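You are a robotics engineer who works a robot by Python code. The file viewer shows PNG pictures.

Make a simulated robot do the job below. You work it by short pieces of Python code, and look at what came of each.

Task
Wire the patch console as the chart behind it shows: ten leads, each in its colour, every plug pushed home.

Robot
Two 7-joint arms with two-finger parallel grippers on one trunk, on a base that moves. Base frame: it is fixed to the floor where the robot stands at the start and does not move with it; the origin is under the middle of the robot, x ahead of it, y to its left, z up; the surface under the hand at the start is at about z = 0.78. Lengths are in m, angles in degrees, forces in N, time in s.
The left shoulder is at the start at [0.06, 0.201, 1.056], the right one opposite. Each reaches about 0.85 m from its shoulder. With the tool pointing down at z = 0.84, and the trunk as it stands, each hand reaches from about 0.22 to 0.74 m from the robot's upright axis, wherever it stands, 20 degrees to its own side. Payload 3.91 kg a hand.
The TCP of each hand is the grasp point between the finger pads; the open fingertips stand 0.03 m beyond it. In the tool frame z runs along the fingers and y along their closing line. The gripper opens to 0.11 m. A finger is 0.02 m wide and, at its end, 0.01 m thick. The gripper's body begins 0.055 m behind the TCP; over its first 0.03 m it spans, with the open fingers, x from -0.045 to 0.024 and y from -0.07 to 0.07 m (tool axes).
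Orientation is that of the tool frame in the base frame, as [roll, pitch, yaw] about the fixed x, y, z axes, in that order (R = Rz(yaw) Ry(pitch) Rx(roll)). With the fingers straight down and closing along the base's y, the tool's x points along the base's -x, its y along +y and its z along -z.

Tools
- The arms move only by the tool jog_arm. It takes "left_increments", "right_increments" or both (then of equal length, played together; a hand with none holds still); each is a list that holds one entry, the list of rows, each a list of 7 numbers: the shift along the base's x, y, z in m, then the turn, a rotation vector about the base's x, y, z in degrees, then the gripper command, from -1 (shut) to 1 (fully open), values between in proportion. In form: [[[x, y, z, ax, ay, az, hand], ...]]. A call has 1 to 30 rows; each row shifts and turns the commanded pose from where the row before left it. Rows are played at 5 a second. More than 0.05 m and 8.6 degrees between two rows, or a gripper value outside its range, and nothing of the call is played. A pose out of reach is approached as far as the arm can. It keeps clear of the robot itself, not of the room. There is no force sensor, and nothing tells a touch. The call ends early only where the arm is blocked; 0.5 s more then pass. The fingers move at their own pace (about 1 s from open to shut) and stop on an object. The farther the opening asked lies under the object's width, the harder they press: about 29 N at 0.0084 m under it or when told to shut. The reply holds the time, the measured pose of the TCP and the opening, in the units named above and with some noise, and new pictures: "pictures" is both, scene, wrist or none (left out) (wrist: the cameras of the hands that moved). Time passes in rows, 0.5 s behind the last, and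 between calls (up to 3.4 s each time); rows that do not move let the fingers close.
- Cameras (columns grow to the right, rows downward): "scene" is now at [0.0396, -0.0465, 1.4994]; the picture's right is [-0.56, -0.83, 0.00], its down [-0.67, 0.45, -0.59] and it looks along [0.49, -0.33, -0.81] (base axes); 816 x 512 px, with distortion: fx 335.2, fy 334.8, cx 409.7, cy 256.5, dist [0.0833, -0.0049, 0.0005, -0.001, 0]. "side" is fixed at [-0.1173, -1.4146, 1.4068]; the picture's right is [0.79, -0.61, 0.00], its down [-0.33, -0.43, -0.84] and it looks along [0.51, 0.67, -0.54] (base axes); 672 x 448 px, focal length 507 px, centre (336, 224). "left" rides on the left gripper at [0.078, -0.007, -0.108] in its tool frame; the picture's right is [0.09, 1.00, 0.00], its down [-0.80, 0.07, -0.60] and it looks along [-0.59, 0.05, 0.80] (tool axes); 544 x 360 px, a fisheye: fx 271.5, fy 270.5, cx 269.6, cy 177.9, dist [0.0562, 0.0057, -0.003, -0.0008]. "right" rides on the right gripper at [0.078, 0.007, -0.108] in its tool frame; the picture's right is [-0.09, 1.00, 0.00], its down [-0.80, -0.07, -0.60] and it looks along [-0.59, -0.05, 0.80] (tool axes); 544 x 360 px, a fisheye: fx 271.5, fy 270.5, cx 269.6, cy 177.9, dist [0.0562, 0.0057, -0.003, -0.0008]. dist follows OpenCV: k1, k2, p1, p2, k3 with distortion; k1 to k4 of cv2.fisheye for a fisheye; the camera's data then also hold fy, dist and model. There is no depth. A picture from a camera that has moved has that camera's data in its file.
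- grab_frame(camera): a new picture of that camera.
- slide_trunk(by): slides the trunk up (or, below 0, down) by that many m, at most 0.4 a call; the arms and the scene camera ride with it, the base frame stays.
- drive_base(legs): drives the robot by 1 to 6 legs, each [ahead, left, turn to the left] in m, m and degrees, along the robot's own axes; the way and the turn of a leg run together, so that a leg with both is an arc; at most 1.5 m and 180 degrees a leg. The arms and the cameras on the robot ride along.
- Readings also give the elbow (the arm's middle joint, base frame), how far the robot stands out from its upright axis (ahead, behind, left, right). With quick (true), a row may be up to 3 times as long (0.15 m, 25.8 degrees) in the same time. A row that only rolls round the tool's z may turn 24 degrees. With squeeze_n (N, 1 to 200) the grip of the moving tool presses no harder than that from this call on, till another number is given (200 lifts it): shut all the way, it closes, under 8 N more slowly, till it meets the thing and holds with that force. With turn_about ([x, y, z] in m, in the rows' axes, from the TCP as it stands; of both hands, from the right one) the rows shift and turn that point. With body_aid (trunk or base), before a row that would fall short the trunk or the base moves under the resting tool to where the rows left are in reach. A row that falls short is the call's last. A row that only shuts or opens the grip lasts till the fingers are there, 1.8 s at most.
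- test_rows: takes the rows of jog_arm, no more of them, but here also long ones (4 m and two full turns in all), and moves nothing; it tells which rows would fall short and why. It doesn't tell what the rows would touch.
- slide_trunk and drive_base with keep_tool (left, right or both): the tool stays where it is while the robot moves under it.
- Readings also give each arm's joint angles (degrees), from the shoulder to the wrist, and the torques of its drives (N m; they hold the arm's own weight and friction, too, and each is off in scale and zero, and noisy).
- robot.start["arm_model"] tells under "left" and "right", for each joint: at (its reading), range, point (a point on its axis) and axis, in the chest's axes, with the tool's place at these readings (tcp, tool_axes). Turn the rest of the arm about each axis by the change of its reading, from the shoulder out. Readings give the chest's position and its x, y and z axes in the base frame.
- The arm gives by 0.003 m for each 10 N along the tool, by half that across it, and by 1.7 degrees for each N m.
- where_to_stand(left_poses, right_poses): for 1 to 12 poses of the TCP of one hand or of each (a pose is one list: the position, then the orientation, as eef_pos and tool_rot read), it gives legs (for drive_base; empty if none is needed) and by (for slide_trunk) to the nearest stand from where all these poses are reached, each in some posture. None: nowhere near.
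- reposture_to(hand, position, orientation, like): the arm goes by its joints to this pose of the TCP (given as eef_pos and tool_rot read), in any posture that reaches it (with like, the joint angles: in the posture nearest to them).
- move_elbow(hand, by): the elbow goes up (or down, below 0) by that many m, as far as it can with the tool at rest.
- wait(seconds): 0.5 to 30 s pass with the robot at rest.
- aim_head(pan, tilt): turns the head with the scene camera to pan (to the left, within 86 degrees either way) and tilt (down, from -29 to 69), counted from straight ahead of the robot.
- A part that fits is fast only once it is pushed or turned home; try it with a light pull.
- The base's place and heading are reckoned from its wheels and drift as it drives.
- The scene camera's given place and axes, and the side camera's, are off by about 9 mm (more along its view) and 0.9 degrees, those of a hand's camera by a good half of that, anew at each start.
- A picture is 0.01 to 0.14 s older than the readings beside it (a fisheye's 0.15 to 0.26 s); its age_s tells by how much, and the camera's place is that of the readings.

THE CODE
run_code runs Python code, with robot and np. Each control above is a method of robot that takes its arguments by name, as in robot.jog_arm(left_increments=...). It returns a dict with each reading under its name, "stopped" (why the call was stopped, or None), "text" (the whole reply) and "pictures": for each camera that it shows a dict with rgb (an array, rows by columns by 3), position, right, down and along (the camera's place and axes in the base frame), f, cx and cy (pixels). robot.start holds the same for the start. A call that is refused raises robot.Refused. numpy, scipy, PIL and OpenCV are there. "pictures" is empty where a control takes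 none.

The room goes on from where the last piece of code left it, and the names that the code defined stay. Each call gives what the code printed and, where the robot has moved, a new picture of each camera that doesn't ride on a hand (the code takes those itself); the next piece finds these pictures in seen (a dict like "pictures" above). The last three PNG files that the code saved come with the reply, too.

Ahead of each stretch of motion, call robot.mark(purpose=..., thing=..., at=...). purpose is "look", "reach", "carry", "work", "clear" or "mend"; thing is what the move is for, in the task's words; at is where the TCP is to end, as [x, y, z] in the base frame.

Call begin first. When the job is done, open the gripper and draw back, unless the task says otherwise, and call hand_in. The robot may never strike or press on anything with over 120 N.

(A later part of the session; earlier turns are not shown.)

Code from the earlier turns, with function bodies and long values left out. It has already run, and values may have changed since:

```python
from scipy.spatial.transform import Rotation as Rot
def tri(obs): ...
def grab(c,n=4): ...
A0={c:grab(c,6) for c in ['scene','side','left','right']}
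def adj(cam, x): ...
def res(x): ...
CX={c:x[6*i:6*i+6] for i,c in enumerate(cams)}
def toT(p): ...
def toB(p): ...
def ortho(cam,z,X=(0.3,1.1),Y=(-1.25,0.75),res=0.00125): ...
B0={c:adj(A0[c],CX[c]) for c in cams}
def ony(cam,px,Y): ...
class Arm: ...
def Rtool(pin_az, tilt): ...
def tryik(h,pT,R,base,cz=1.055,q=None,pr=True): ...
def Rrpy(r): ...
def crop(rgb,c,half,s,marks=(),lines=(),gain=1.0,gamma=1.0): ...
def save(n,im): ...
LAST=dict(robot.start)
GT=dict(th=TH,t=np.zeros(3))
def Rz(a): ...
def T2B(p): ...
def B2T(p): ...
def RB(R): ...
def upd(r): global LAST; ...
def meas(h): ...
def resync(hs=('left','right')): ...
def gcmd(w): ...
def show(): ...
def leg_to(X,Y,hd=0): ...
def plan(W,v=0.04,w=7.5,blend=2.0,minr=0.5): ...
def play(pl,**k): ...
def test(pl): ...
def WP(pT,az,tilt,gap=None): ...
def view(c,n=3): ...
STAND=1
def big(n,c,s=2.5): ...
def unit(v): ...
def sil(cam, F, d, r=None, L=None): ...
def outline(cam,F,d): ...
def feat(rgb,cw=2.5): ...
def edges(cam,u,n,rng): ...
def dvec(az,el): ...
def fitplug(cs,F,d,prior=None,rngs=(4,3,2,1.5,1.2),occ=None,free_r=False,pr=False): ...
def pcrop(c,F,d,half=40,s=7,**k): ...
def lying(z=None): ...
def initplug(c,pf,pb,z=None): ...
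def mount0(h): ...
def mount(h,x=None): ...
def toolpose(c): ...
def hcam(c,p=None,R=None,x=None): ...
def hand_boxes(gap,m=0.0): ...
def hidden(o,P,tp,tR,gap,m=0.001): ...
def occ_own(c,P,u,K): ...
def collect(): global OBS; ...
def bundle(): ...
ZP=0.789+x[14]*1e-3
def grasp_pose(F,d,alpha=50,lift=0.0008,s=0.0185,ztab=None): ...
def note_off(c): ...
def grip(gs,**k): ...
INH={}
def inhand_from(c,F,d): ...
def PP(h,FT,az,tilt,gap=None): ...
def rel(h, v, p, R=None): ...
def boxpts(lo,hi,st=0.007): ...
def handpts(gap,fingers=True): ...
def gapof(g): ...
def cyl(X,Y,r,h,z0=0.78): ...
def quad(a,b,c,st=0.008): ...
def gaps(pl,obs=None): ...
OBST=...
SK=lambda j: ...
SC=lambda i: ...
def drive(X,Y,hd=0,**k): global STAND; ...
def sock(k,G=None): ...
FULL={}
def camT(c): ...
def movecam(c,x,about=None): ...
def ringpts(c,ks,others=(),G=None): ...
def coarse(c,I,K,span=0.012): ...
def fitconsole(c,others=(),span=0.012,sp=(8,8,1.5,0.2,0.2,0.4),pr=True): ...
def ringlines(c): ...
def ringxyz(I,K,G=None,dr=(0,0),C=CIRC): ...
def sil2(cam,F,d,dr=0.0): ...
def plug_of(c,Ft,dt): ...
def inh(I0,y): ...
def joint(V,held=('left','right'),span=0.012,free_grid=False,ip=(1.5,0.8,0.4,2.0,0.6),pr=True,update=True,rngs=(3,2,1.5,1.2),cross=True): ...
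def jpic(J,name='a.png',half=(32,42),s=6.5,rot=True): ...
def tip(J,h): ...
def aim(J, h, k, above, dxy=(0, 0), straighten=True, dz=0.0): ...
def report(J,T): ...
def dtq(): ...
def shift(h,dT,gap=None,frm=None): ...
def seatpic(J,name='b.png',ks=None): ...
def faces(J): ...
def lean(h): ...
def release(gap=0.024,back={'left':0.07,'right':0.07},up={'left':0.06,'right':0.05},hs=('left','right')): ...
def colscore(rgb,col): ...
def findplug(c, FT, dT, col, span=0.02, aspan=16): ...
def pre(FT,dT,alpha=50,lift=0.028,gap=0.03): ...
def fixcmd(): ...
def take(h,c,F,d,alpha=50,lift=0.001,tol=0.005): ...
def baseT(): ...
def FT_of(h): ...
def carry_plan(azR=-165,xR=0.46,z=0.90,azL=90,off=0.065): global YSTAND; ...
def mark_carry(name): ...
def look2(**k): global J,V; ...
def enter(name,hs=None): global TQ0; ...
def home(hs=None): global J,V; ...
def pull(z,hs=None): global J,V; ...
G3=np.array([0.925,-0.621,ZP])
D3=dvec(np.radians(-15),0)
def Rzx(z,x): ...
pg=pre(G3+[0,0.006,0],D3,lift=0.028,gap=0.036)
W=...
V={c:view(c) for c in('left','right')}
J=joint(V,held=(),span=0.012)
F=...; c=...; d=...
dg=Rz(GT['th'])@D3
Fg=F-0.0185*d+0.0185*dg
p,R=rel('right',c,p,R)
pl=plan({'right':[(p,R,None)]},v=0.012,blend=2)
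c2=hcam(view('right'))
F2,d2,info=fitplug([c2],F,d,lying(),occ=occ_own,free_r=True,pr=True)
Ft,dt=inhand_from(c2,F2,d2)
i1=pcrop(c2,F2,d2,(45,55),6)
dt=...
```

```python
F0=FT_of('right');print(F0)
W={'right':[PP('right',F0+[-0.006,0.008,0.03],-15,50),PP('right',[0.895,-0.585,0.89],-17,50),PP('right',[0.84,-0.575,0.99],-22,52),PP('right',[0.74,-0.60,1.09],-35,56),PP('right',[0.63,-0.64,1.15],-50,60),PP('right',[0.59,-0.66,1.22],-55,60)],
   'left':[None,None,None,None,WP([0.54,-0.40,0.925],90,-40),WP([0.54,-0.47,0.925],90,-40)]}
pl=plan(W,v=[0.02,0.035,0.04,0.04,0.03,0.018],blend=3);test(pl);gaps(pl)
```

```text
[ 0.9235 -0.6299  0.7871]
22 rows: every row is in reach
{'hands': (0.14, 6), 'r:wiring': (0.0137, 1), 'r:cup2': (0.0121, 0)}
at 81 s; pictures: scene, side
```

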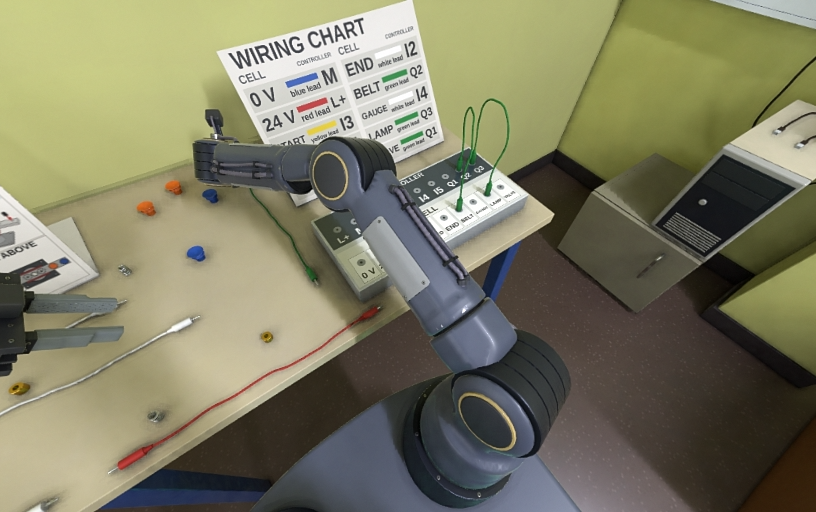

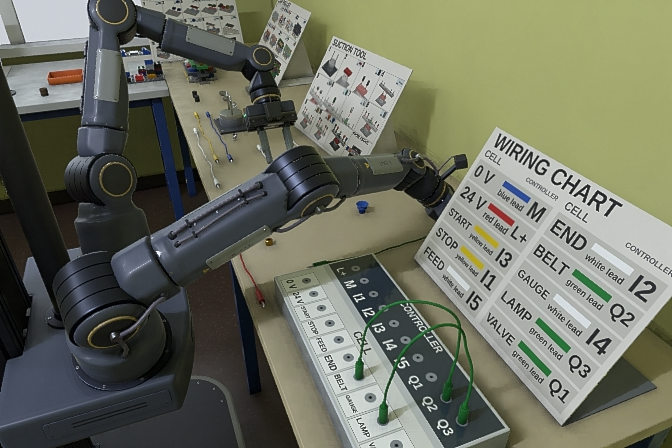

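```python
robot.mark(purpose='carry',thing='third green lead, lifted for the other hand',at=[float(a) for a in W['right'][-1][0]])
r=play(pl);show()
v=view('left',1);vs=view('side',1);big('a.png',v,2);big('b.png',vs,2)
```

```text
left T [ 0.5405 -0.4698  0.9241] dev mm [ 0.5  0.2 -0.9] deg [-0.3   0.   -0.12] gap 0.0404 q [18.5, 22.1, 33.5, 101.5, 9.3, 55.6, -82.5]
right T [ 0.5709 -0.6291  1.2332] dev mm [ 1.1  2.  -2. ] deg [0.02 0.14 0.41] gap 0.0108 q [-54.1, 33.0, -3.9, 52.6, -75.4, 110.6, -101.6]
t 86.2 base T [ 0.1008 -0.547 ] -0.02 chest z 0.9138
at 86 s; pictures: scene, side, a.png, b.png
```

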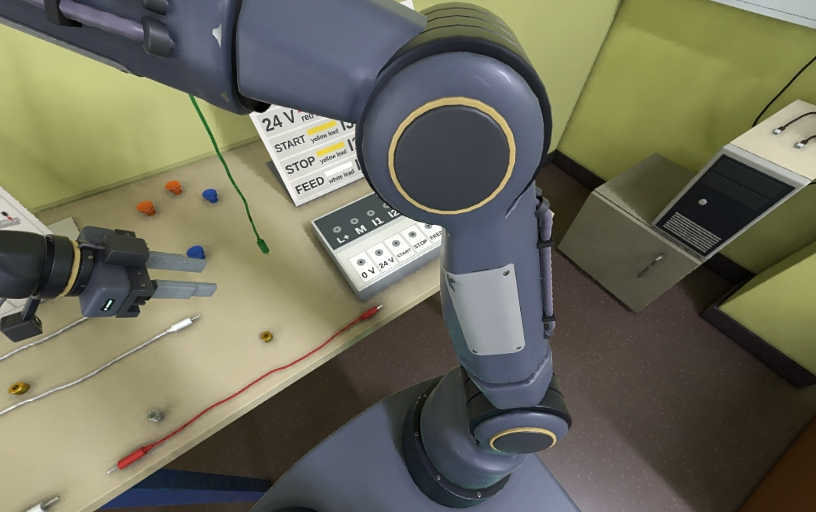

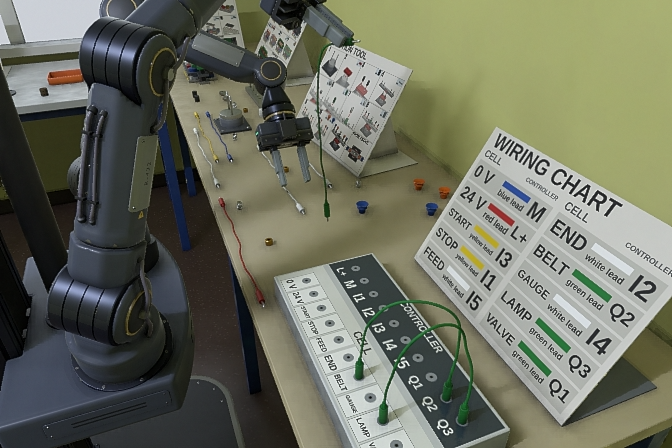

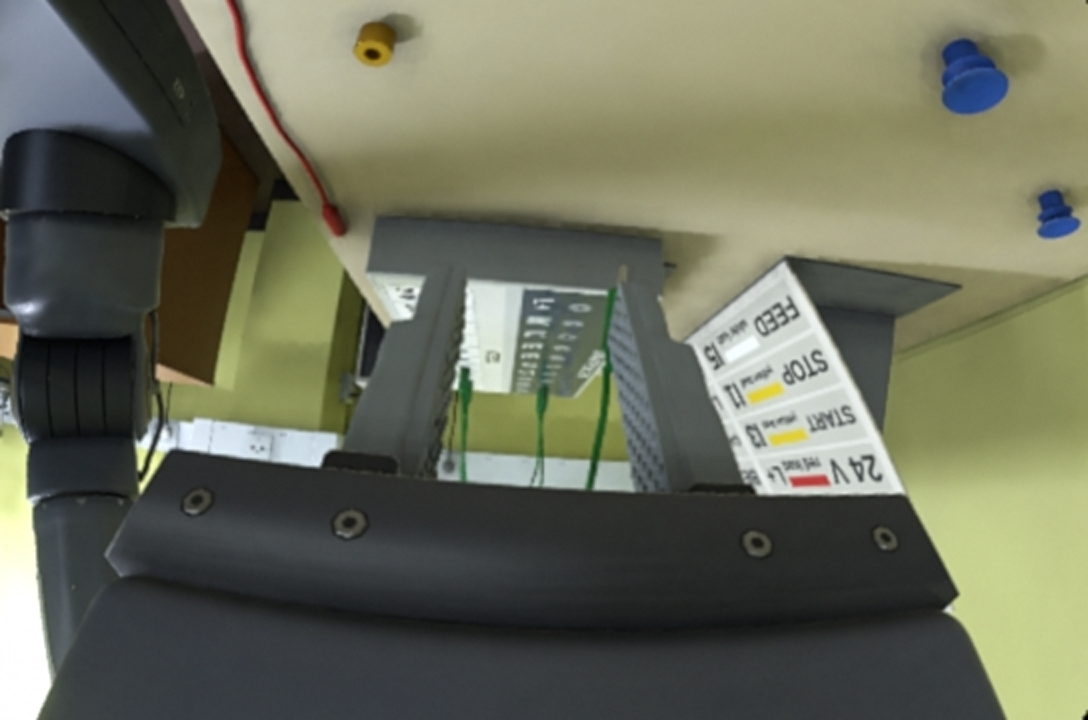

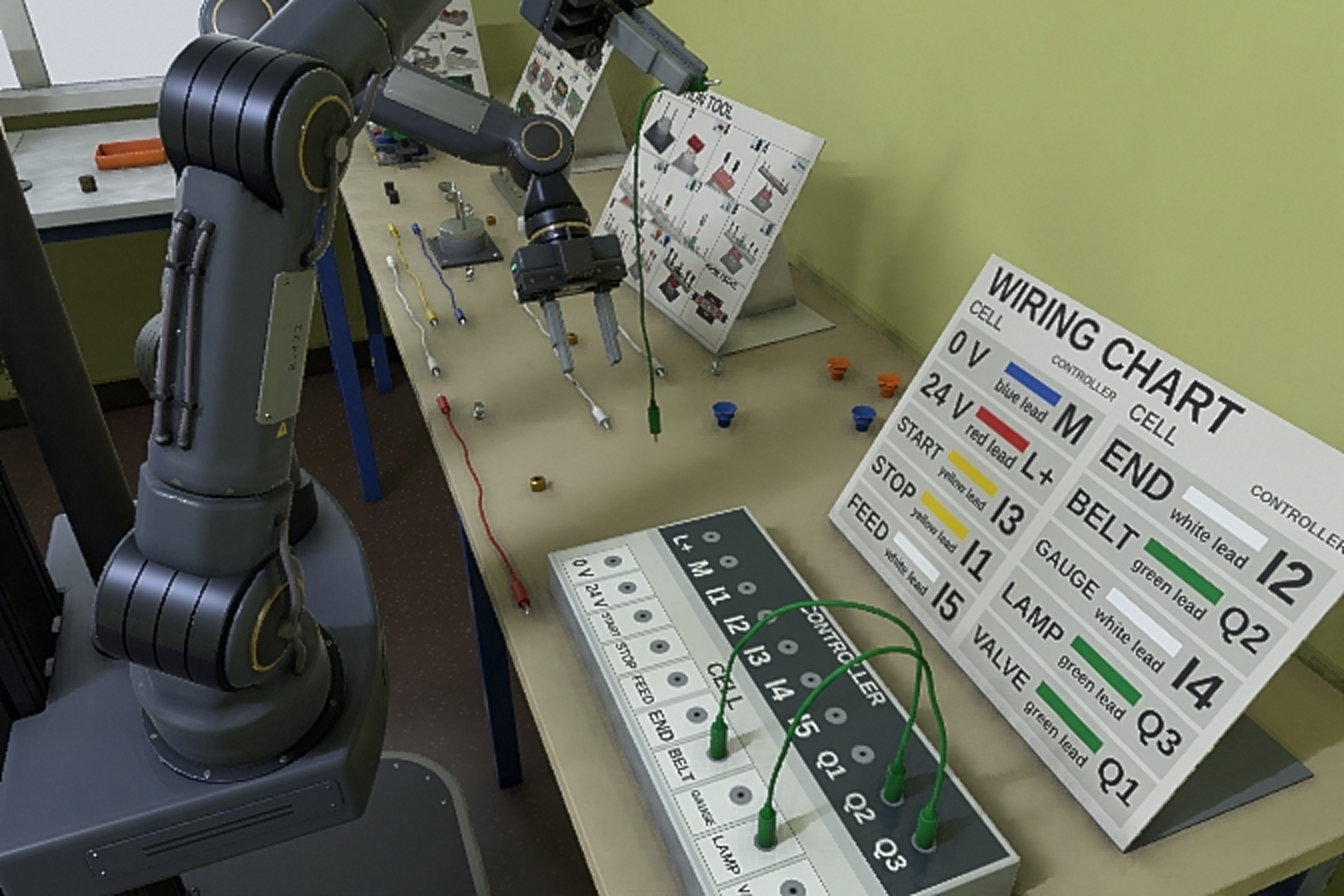

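```python
def sideT(v):
    c=dict(B0['side']);c['rgb']=v['rgb'];c['position']=toT(c['position'])-[0,0,0.0035]
    for k in('right','down','along'):c[k]=toT(c[k])
    c['ft']=feat(c['rgb']);c['name']='side';return movecam(c,SX,np.array([0.53,-0.88,0.826]))
SX=np.zeros(6)
FULL0=FULL;FULL={};cs=sideT(A0['side']);cs['tp_']=None
o=fitconsole(cs,span=0.006,sp=(5,5,5,0.15,0.15,0.15));FULL=FULL0
Q=Rot.from_rotvec(np.radians(o['x'][3:6])).as_matrix();a=np.array([0.53,-0.88,0.826]);SX=np.r_[(o['position']-a-Q@(cs['position']-a))*1e3,o['x'][3:6]];print(SX)
def sceneT(v): 
    c=camT(adj(v,CX['scene']));c['position']=c['position']-[0,0,0.0035];return c
ims=[]
for i in range(2):
    upd(robot.wait(seconds=[2.0,0.5][i]))
    v=view('left',1);vs=view('side',1);vc=view('scene',1)
    ims.append(np.hstack([crop(v['rgb'],(285,155),40,5),crop(vs['rgb'],(322,208),25,8),crop(vc['rgb'],(262,248),25,8)]))
save('a.png',np.vstack(ims))
```

```text
side fit [-0.52  1.32 -4.08  0.05 -0.1  -0.04 -0.11 -0.03] n 389 / 389 rms 0.10 sd [0.91 0.46 1.01 0.06 0.07 0.04]
[ 0.8532  1.704  -3.1459  0.0536 -0.1029 -0.0364]
at 92 s; pictures: scene, side, a.png
```

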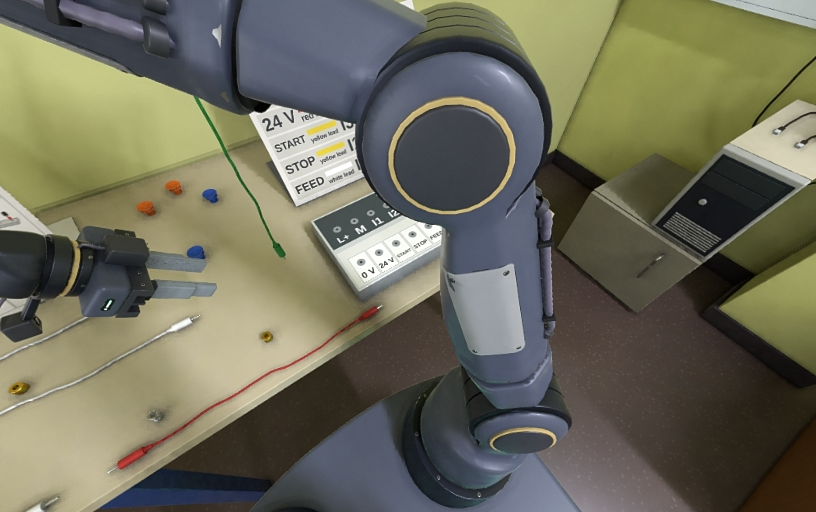

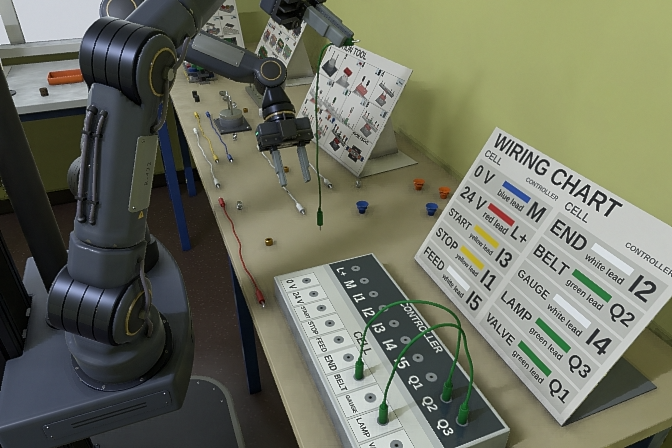

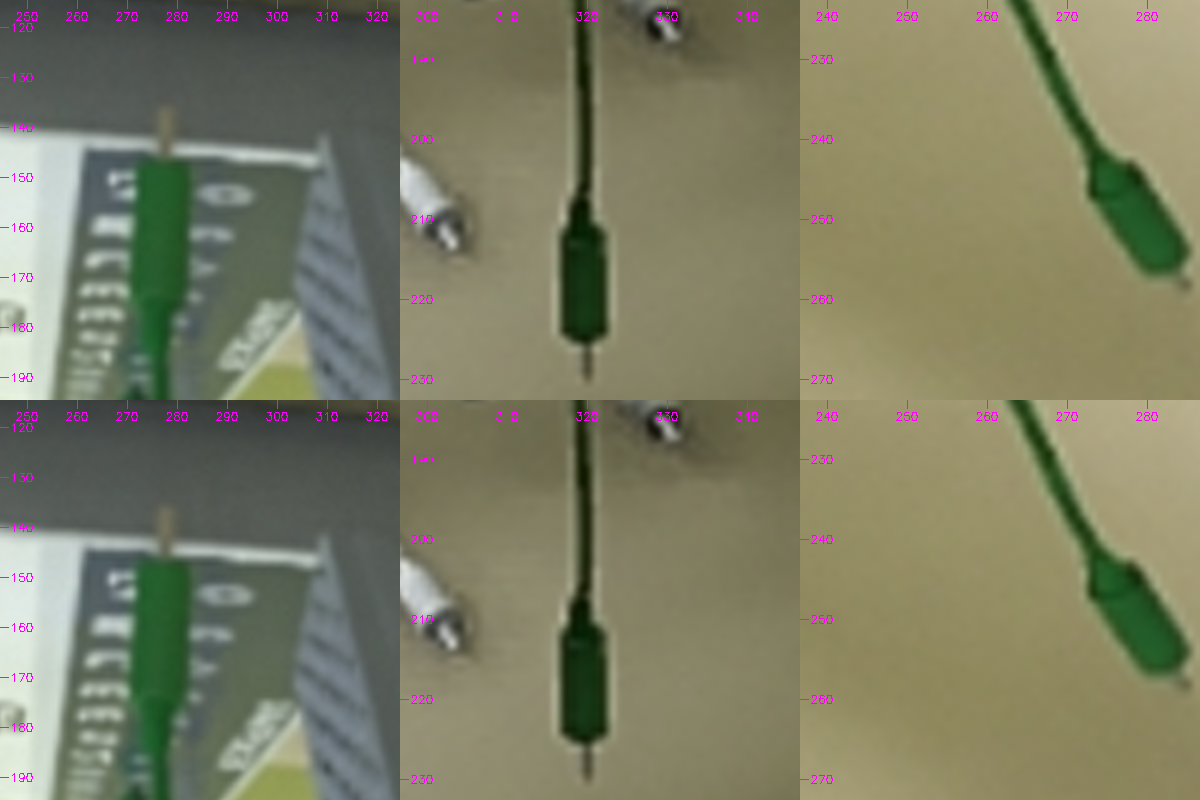

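```python
cl=camT(hcam(v));cs=sideT(vs);cc=sceneT(vc)
Fh,e=tri([(cl,(277.3,147.5)),(cs,(319.8,223.5)),(cc,(282.5,255))]);print(Fh,e)
Fh,dh,info=fitplug([cl,cs],Fh,[0,0,-1],occ=lambda c,P,u,K:(occ_own(c,P,u,K) if 'tp' in c else np.ones(len(P))),rngs=(3,2,1.5,1.2));print(Fh,dh,info)
AIR=(np.array([0.0078,0,0.0385]),np.array([np.sin(np.radians(40)),0,np.cos(np.radians(40))]))
def air_pose(F,d,az=90):
    R=Rtool(az,-40);R=Rot.from_rotvec(np.cross([0,0,-1.],d)).as_matrix()@R
    return T2B(F-R@AIR[0]),RB(R)
p,R=air_pose(Fh,dh);p,R=rel('left',hcam(v),p,R)
robot.mark(purpose='reach',thing='third green lead, hanging plug',at=[float(a) for a in p])
pl=plan({'left':[(p+Rz(GT['th'])@[0,0.03,0.003],R,gcmd(0.034))]},v=0.025,blend=2.5);gaps(pl);play(pl);show()
v=view('left');vs=view('side');cl=camT(hcam(v));cs=sideT(vs)
Fh,dh,info=fitplug([cl,cs],Fh,dh,occ=lambda c,P,u,K:(occ_own(c,P,u,K) if 'tp' in c else np.ones(len(P))),rngs=(4,3,2,1.5,1.2));print(Fh,dh,info,inhand_from(cl,Fh,dh))
F1,d1,info=fitplug([cl],Fh,dh,occ=occ_own,rngs=(2,1.5,1.2));print('left only',F1,d1)
save('a.png',np.hstack([pcrop(cl,Fh,dh,45,6),pcrop(cs,Fh,dh,27,10)]))
```

```text
[ 0.5538 -0.5973  0.8609] [[0.3, 1.1], [-0.1, 0.6], [-0.5, 0.3]]
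[ 0.5538 -0.5956  0.8604] [-0.0006  0.0625 -0.998 ] [(35, 0.37), (39, 0.12)]
{'hands': (0.1316, 5)}
left T [ 0.554  -0.5492  0.8979] dev mm [ 0.5  0.1 -1.4] deg [-0.22 -0.02 -0.11] gap 0.0345 q [3.4, 31.3, 29.7, 98.1, 0.3, 47.9, -68.7]
right T [ 0.5708 -0.6294  1.2333] dev mm [ 1.   1.8 -1.9] deg [0.05 0.1  0.5 ] gap 0.0108 q [-54.1, 33.0, -3.9, 52.6, -75.4, 110.6, -101.6]
t 93.7 base T [ 0.1008 -0.547 ] -0.02 chest z 0.9138
[ 0.5531 -0.5974  0.8593] [-0.012   0.0007 -0.9999] [(36, 0.27), (35, 0.31)] (array([-0.0168, -0.0008,  0.059 ]), array([ 0.593 , -0.0112,  0.8051]))
left only [ 0.5532 -0.6019  0.8576] [-0.0121 -0.0709 -0.9974]
at 94 s; pictures: scene, side, a.png
```

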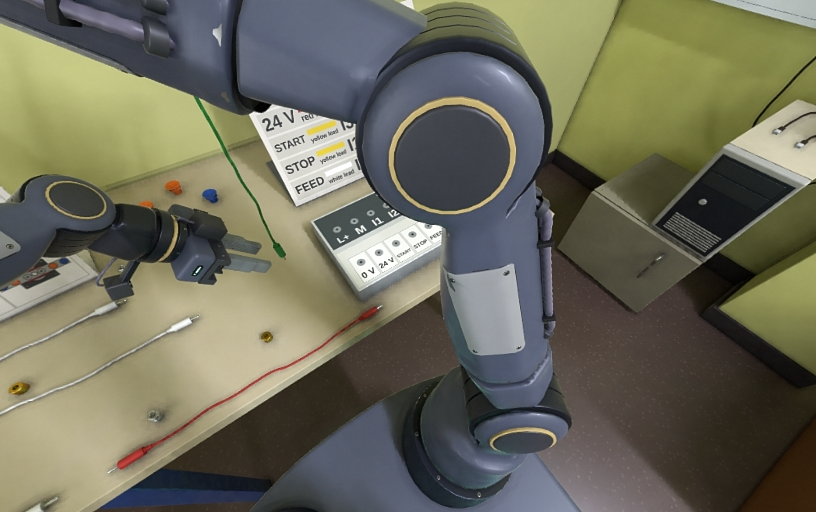

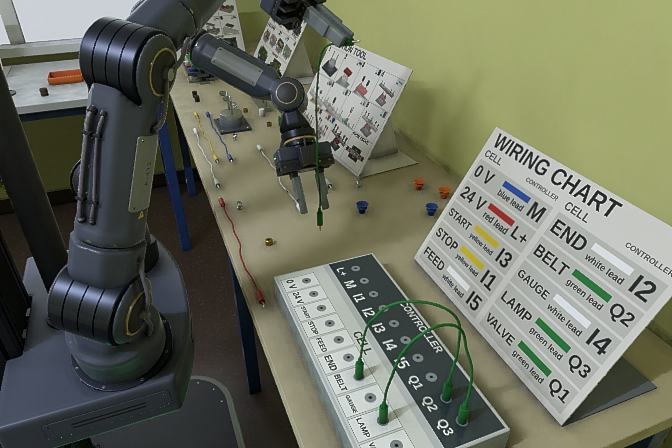

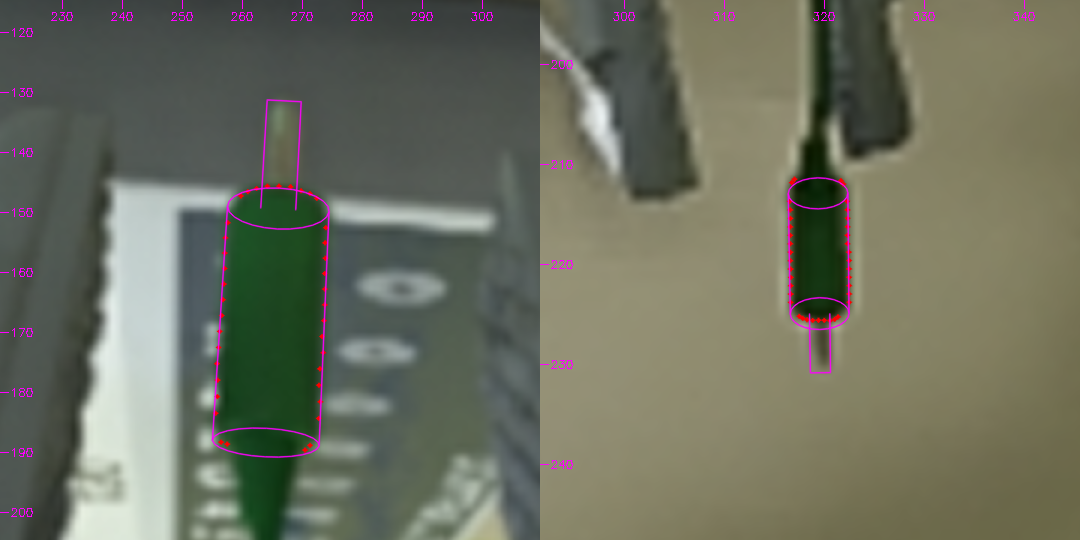

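```python
Fh=np.array([0.5532,-0.5982,0.859]);p,R=air_pose(Fh,unit([-0.008,0.01,-1]));p,R=rel('left',hcam(v),p,R)
play(plan({'left':[(p,R,None)]},v=0.012,blend=2))
v=view('left');vs=view('side');cl=camT(hcam(v));cs=sideT(vs)
Fh2,dh2,info=fitplug([cl],Fh,[0,0,-1],prior=lambda F,d:[(F[1]-Fh[1])/0.001,d[1]/0.02],occ=occ_own,rngs=(4,3,2,1.5,1.2));Ft,dt=inhand_from(cl,Fh2,dh2);print(Fh2,dh2,info,Ft,dt);i1=pcrop(cl,Fh2,dh2,45,6)
if abs(Ft[1])<0.004 and np.linalg.norm(Ft-AIR[0])<0.005:
    grip({'left':-1});print(LAST['left_finger_gap']);Ft[1]=0;dt[1]=0;INH['left']=(Ft,unit(dt))
v=view('left');vs=view('side');cl=camT(hcam(v));cs=sideT(vs)
save('a.png',np.hstack([i1,pcrop(cl,*plug_of(cl,*INH['left']),45,6,gamma=0.7),pcrop(cs,*plug_of(cl,*INH['left']),27,10,gamma=0.7)]))
```

```text
[ 0.5532 -0.5978  0.8609] [-0.0063 -0.0091 -0.9999] [(38, 0.23)] [0.0083 0.0004 0.0374] [0.6238 0.0029 0.7816]
0.0106
at 96 s; pictures: scene, side, a.png
```

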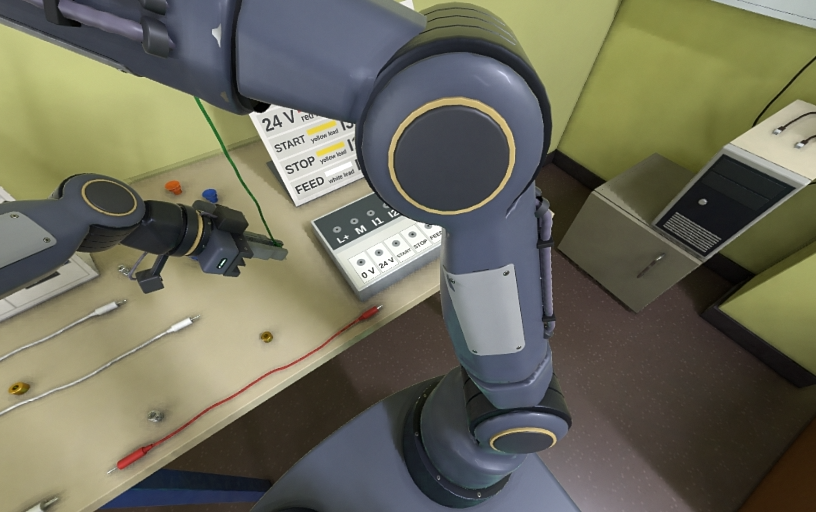

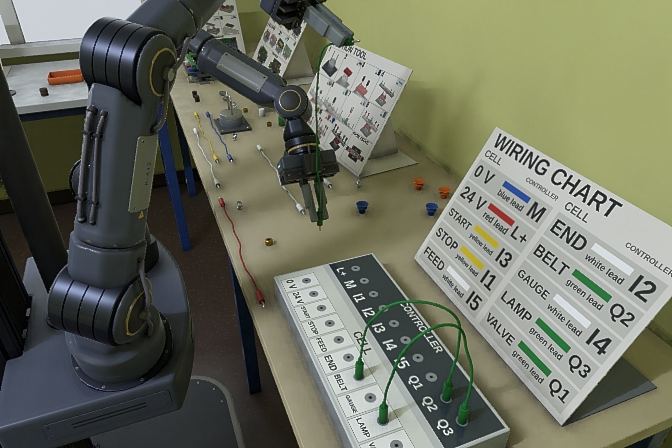

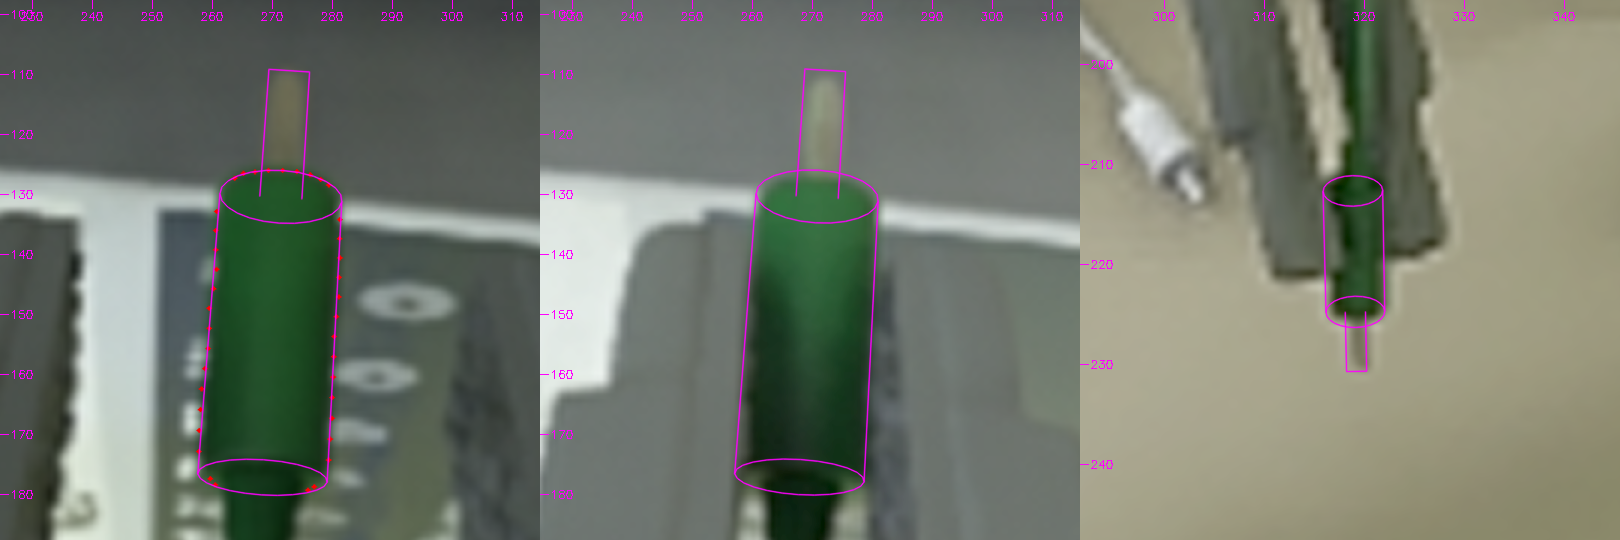

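```python
def arch(a,b):
    A,B=sock(a),sock(b);L=np.linalg.norm(A-B);P=[]
    for h in np.arange(0,0.115,0.004): P+=[A+[0,0,h],B+[0,0,h]]
    for t in np.linspace(0,np.pi,40): P.append((A+B)/2+(A-B)/2*np.cos(t)+[0,0,0.115+0.07*np.sin(t)])
    return np.array(P)
OBST['a1']=arch('K9','C8');OBST['a2']=arch('K8','C6')
TG={'left':'K7','right':'C9'};K,C=sock('K7'),sock('C9');YSTAND=(K[1]+C[1])/2+0.065;xb,yb,_=baseT()
Lf=np.array([K[0]+xb,K[1]-YSTAND+yb,0.91]);Rf=np.array([0.43+xb,C[1]-YSTAND+yb,0.91]);L=FT_of('left')
W={'right':[PP('right',[0.56,-0.70,1.13],-72,28),PP('right',[0.52,-0.73,1.00],-105,-18),PP('right',[0.51,-0.70,0.925],-145,-40),PP('right',Rf,-185,-40)],
   'left':[PP('left',L+[0.02,0.01,0.02],90,-40),PP('left',[0.63,-0.57,0.90],90,-40),PP('left',Lf,90,-40),None]}
pl=plan(W,blend=3);test(pl);gaps(pl)
def visible(azR,azL=90):
    P={}
    for h,az in(('left',azL),('right',azR)):
        R=Rtool(az,-40);p=sock(TG[h])+[0,0,0.017]-R@INH[h][0];P[h]=(p,R,p+R@mount(h)[0])
    out=[]
    for h,g in(('right','left'),('left','right')):
        o=P[h][2];pts=np.array([sock(TG[g])+[0,0,z]+s*np.cross(unit(sock(TG[g])-o),[0,0,1]) for z in(0.003,0.008,0.013,0.018,0.022) for s in(-0.006,0,0.006)])
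        hid=hidden(o,pts,P[h][0],P[h][1],0.011,0.001)|hid_full(o,pts);out.append(int((~hid).sum()))
    return out
def hid_full(o,P,m=0.001):
    hid=np.zeros(len(P),bool);D=P-o
    for k in FULL:
        s=sock(k);t=((s-o)[:2]@D[:,:2].T)/(D[:,:2]**2).sum(1);X=o+t[:,None]*D;h=X[:,2]-s[2];r=np.where(h<0.03,0.006,np.where(h<0.038,0.0035,0.003))+m
        hid|=(t>0)&(t<0.97)&(np.linalg.norm((X-s)[:,:2],axis=1)<r)&(h<0.1)
    return hid
print({a:visible(a) for a in range(-200,-150,5)})
```

```text
27 rows: every row is in reach
{'hands': (0.1027, 26)}
{-200: [15, 15], -195: [15, 15], -190: [15, 15], -185: [15, 15], -180: [15, 15], -175: [10, 15], -170: [5, 15], -165: [5, 15], -160: [6, 15], -155: [0, 15]}
at 96 s; pictures: scene, side
```

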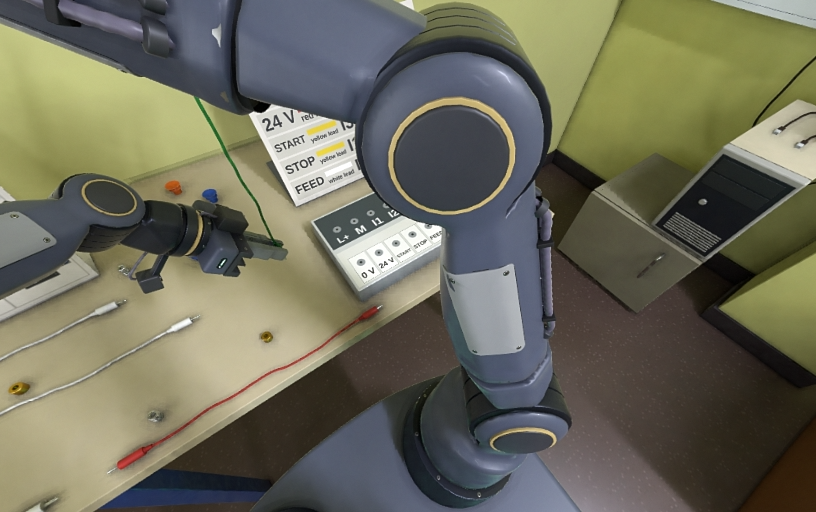

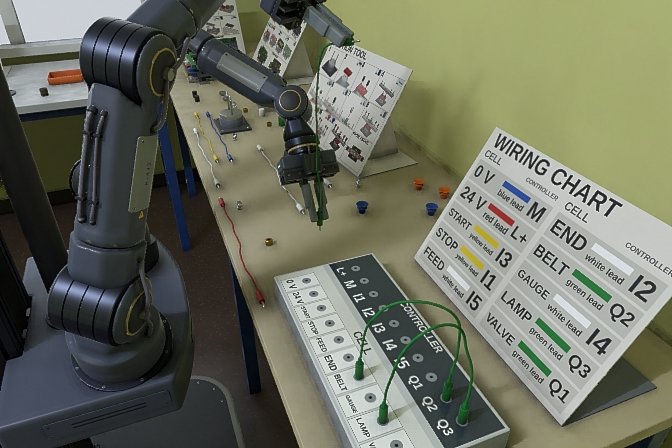

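```python
mark_carry('green lead to VALVE and Q1');r=play(pl);show()
save('a.png',crop(grab('side',2)['rgb'],(310,190),130,4))
```

```text
left T [ 0.682  -0.5551  0.9444] dev mm [0.  0.2 0.4] deg [-0.2   0.15 -0.04] gap 0.0106 q [-0.8, 47.4, 28.3, 62.3, -1.6, 67.1, -70.0]
right T [ 0.5102 -0.6474  0.9425] dev mm [0.4 1.8 0.4] deg [-0.23  0.02 -0.01] gap 0.0108 q [-12.8, 6.4, 26.7, 124.5, -65.2, 49.0, 81.4]
t 101.6 base T [ 0.1008 -0.547 ] -0.02 chest z 0.9157
at 102 s; pictures: scene, side, a.png
```

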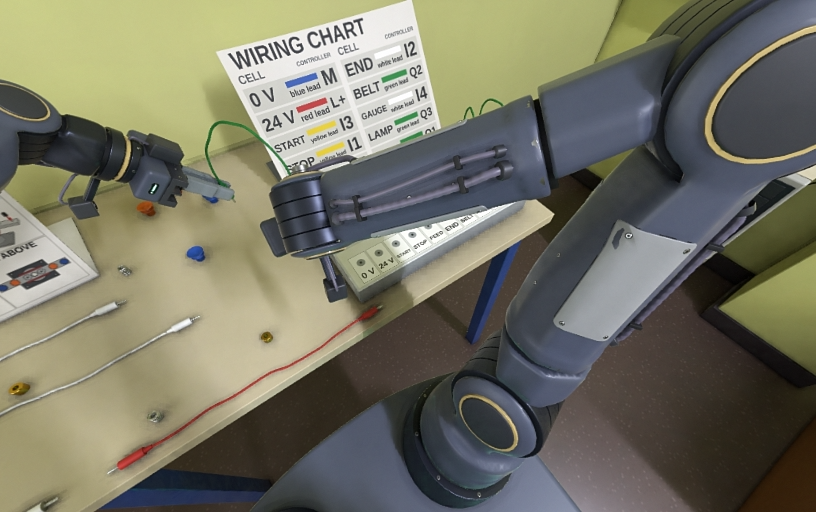

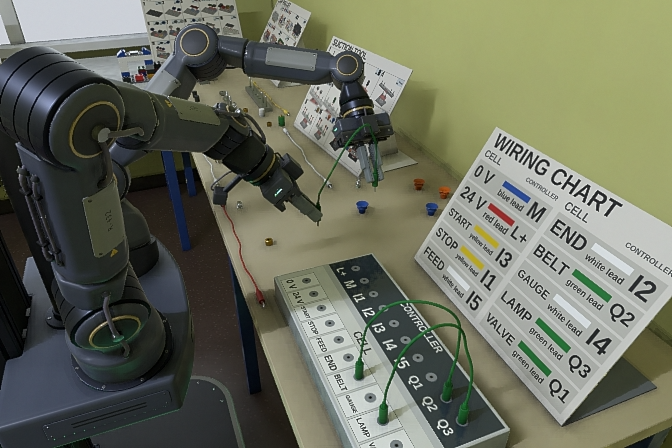

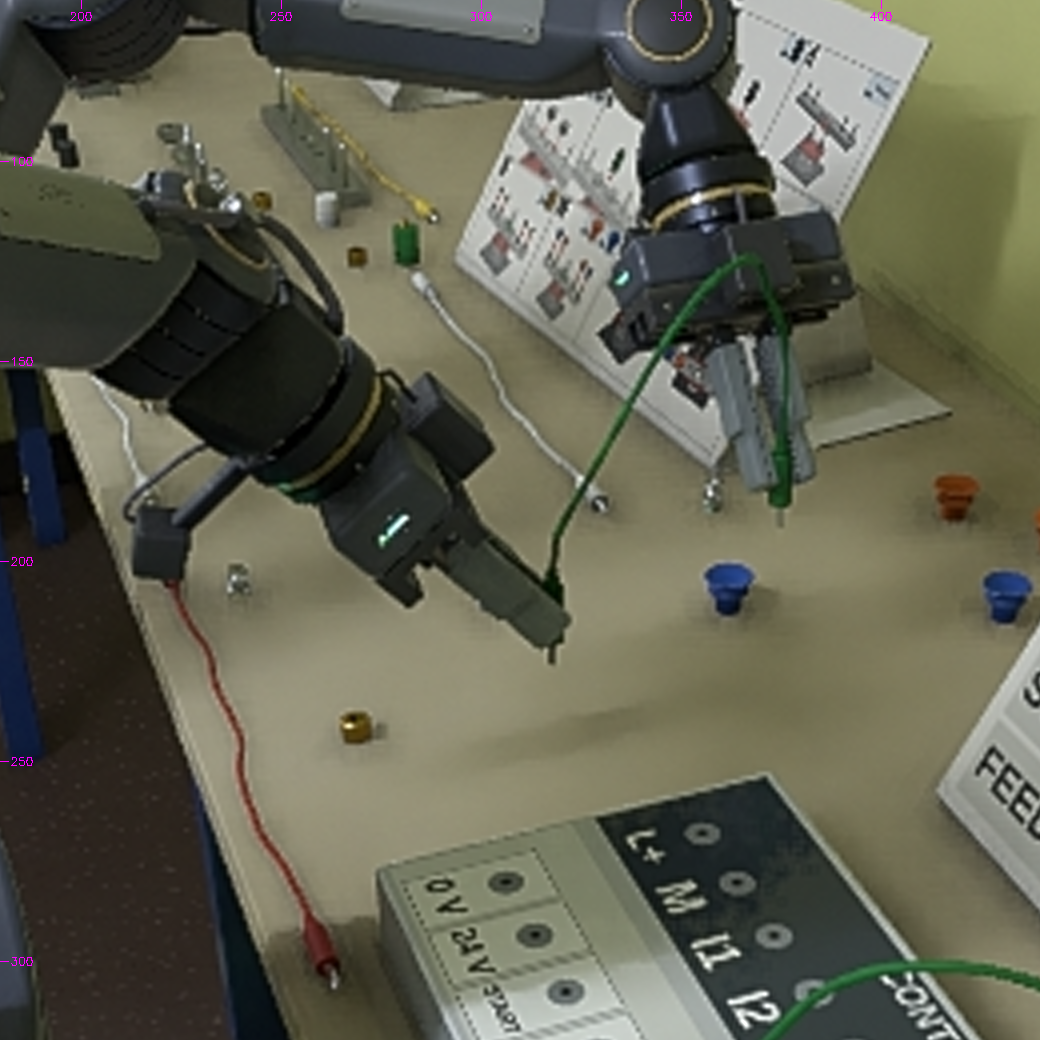

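```python
def drive2(pts):
    b0=LAST['robot x, y, heading'];legs=[];save_=LAST['robot x, y, heading']
    for X,Y in pts:
        legs.append(leg_to(X,Y));p=T2B([X,Y,0]);LAST['robot x, y, heading']=[p[0],p[1],np.degrees(GT['th'])]
    LAST['robot x, y, heading']=save_
    r=upd(robot.drive_base(legs=legs));global STAND;STAND+=1;fixcmd();return r
r=drive2([(0.0,-0.78),(0.0,YSTAND+0.006)]);show()
look2(span=0.014,ip=(2,1.5,0.4,4,0.6),rngs=(4,3,2,1.5,1.2));jpic(J);big('b.png',V['left'],2);big('c.png',V['right'],2)
```

```text
left T [ 0.5785 -0.9679  0.9436] dev mm [-0.3 -1.4  0.4] deg [-0.08 -0.01 -0.01] gap 0.0106 q [-0.7, 47.4, 28.3, 62.4, -1.6, 67.0, -70.0]
right T [ 0.4077 -1.0624  0.94  ] dev mm [ 0.9 -0.5 -1.6] deg [-0.03 -0.04  0.02] gap 0.0108 q [-12.8, 6.3, 26.6, 124.5, -65.1, 48.9, 81.2]
t 104.8 base T [-0.0015 -0.9593] 0.28 chest z 0.9151
shared [ 2.99  4.77 -0.05 -0.1   0.    0.   -0.19 -0.01] | rings {'l': '60/60 0.12', 'r': '271/271 0.15'} plugs {'l>l': '23/23 0.36', 'l>r': '37/38 0.31', 'r>l': '29/31 0.33', 'r>r': '22/22 0.35'}
  left pose [ 0.07 -1.13 -0.07 -0.18  0.05  0.24] plug [-1.05  0.72  0.2  -0.12 -0.25 -0.14] sd [0.23 0.36 0.12 1.12 0.36]
  right pose [-0.05  1.16 -0.06 -0.16  0.05 -0.12] plug [-0.31  0.1  -0.07  0.75  0.36  0.05] sd [0.18 0.35 0.19 0.66 0.37]
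left K7 tip-socket mm [ 0.76  4.   70.03] lean deg [-0.5 -1.8]
right C9 tip-socket mm [-54.8    4.57  69.49] lean deg [-0.8  0.1]
at 105 s; pictures: scene, side, a.png, b.png, c.png
```

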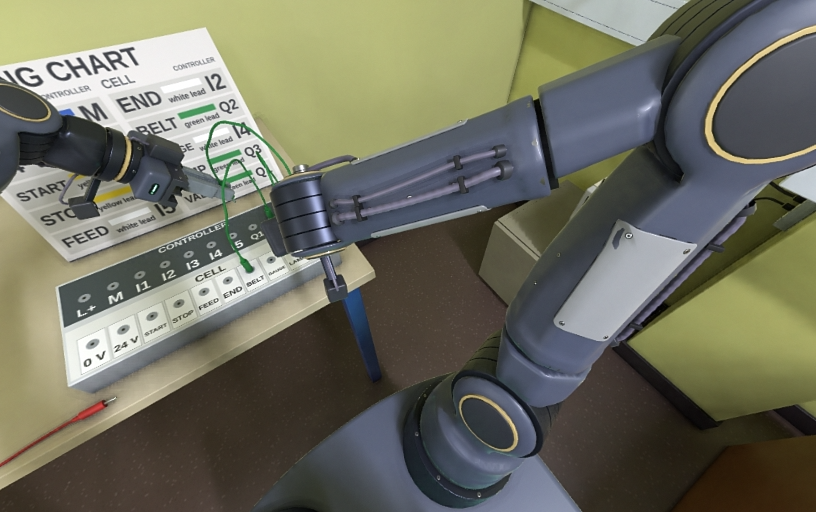

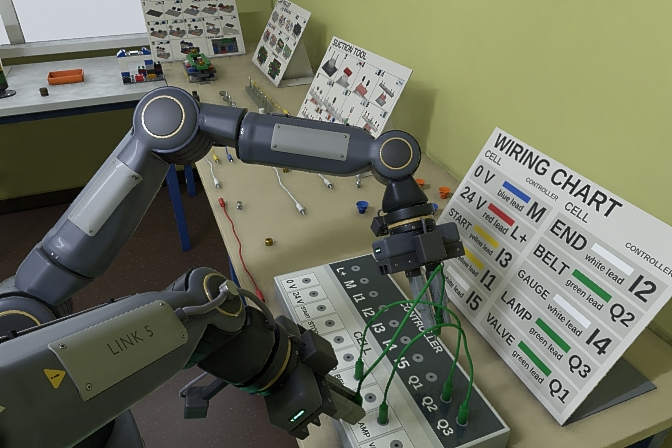

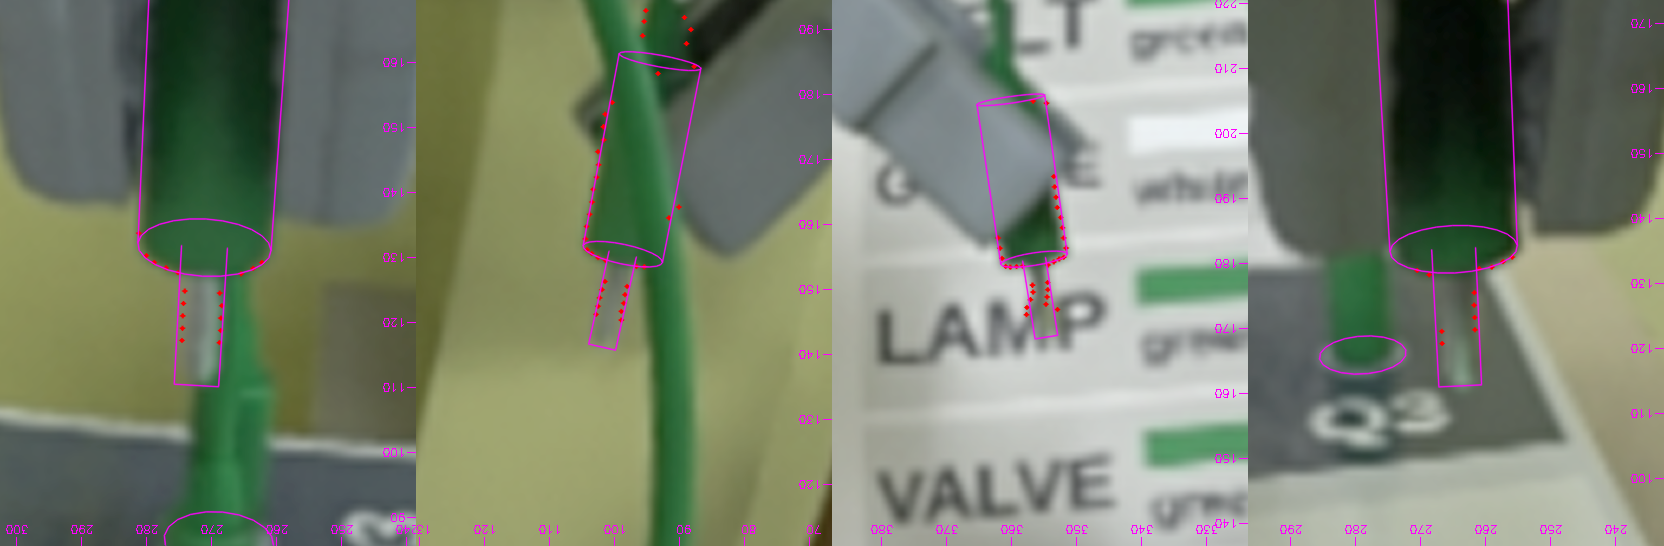

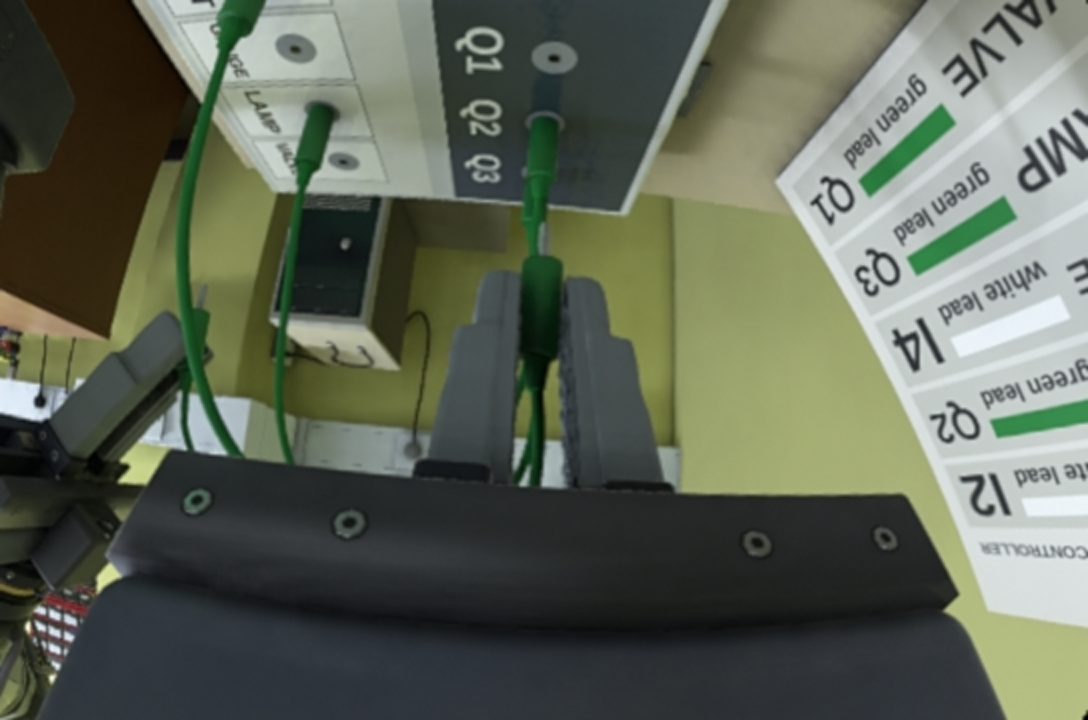

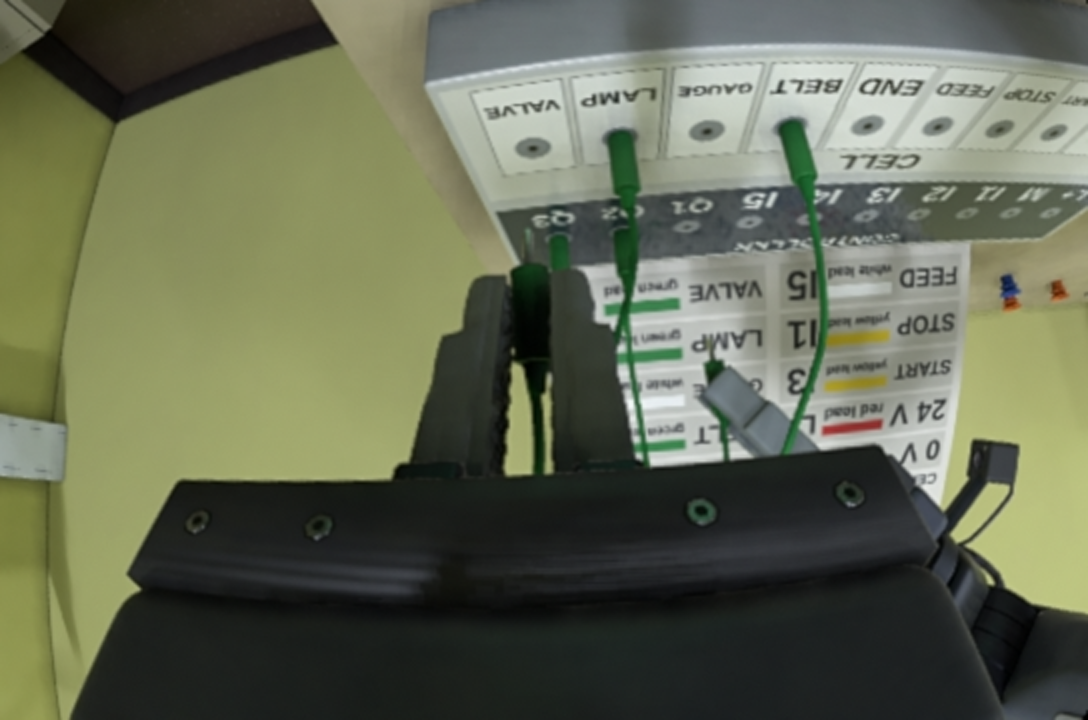

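```python
_hidden=hidden;HF=False
def hidden(o,P,tp,tR,gap,m=0.001):
    h=_hidden(o,P,tp,tR,gap,m)
    return h|hid_full(o,np.array(P).reshape(-1,3)) if HF else h
_joint=joint
def joint(*a,**k):
    global HF
    HF=True
    try: return _joint(*a,**k)
    finally: HF=False
def hover(mid=0.035):
    for h in J['inh']: INH[h]=J['inh'][h]
    W={}
    for h in TG:
        e=(tip(J,h)-sock(TG[h]));W[h]=[aim(J,h,TG[h],mid,dxy=e[:2]*0.2),aim(J,h,TG[h],0.003)]
    pl=plan(W,v=[0.02,0.014],blend=3);gaps(pl);play(pl);look2(span=0.003);jpic(J)
hover();big('b.png',V['left'],2);big('c.png',V['right'],2)
```

```text
{'hands': (0.051, 8), 'l:a2': (0.0056, 2), 'r:a1': (0.02, 8), 'l:console': (0.0208, 8), 'r:console': (0.0193, 8)}
shared [-0.14 -0.61  0.15  0.68  0.   -0.   -0.14  0.02] | rings {'l': '92/92 0.13', 'r': '179/179 0.20'} plugs {'l>l': '15/15 0.28', 'l>r': '34/44 0.34', 'r>l': '34/38 0.35', 'r>r': '20/24 0.19'}
  left pose [ 0.6  -0.54  0.84 -0.2  -0.06  0.25] plug [-0.29 -0.49  0.11 -1.48  0.11 -0.08] sd [0.18 0.21 0.14 0.61 0.38]
  right pose [-0.6   0.53  0.05 -0.13  0.08 -0.17] plug [ 0.31 -0.53  0.02 -0.11  0.1   0.04] sd [0.16 0.28 0.17 0.55 0.35]
left K7 tip-socket mm [-0.12 -0.13  4.43] lean deg [ 0.2 -1.4]
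right C9 tip-socket mm [-0.18 -0.76  4.34] lean deg [0.1 0. ]
at 107 s; pictures: scene, side, a.png, b.png, c.png
```

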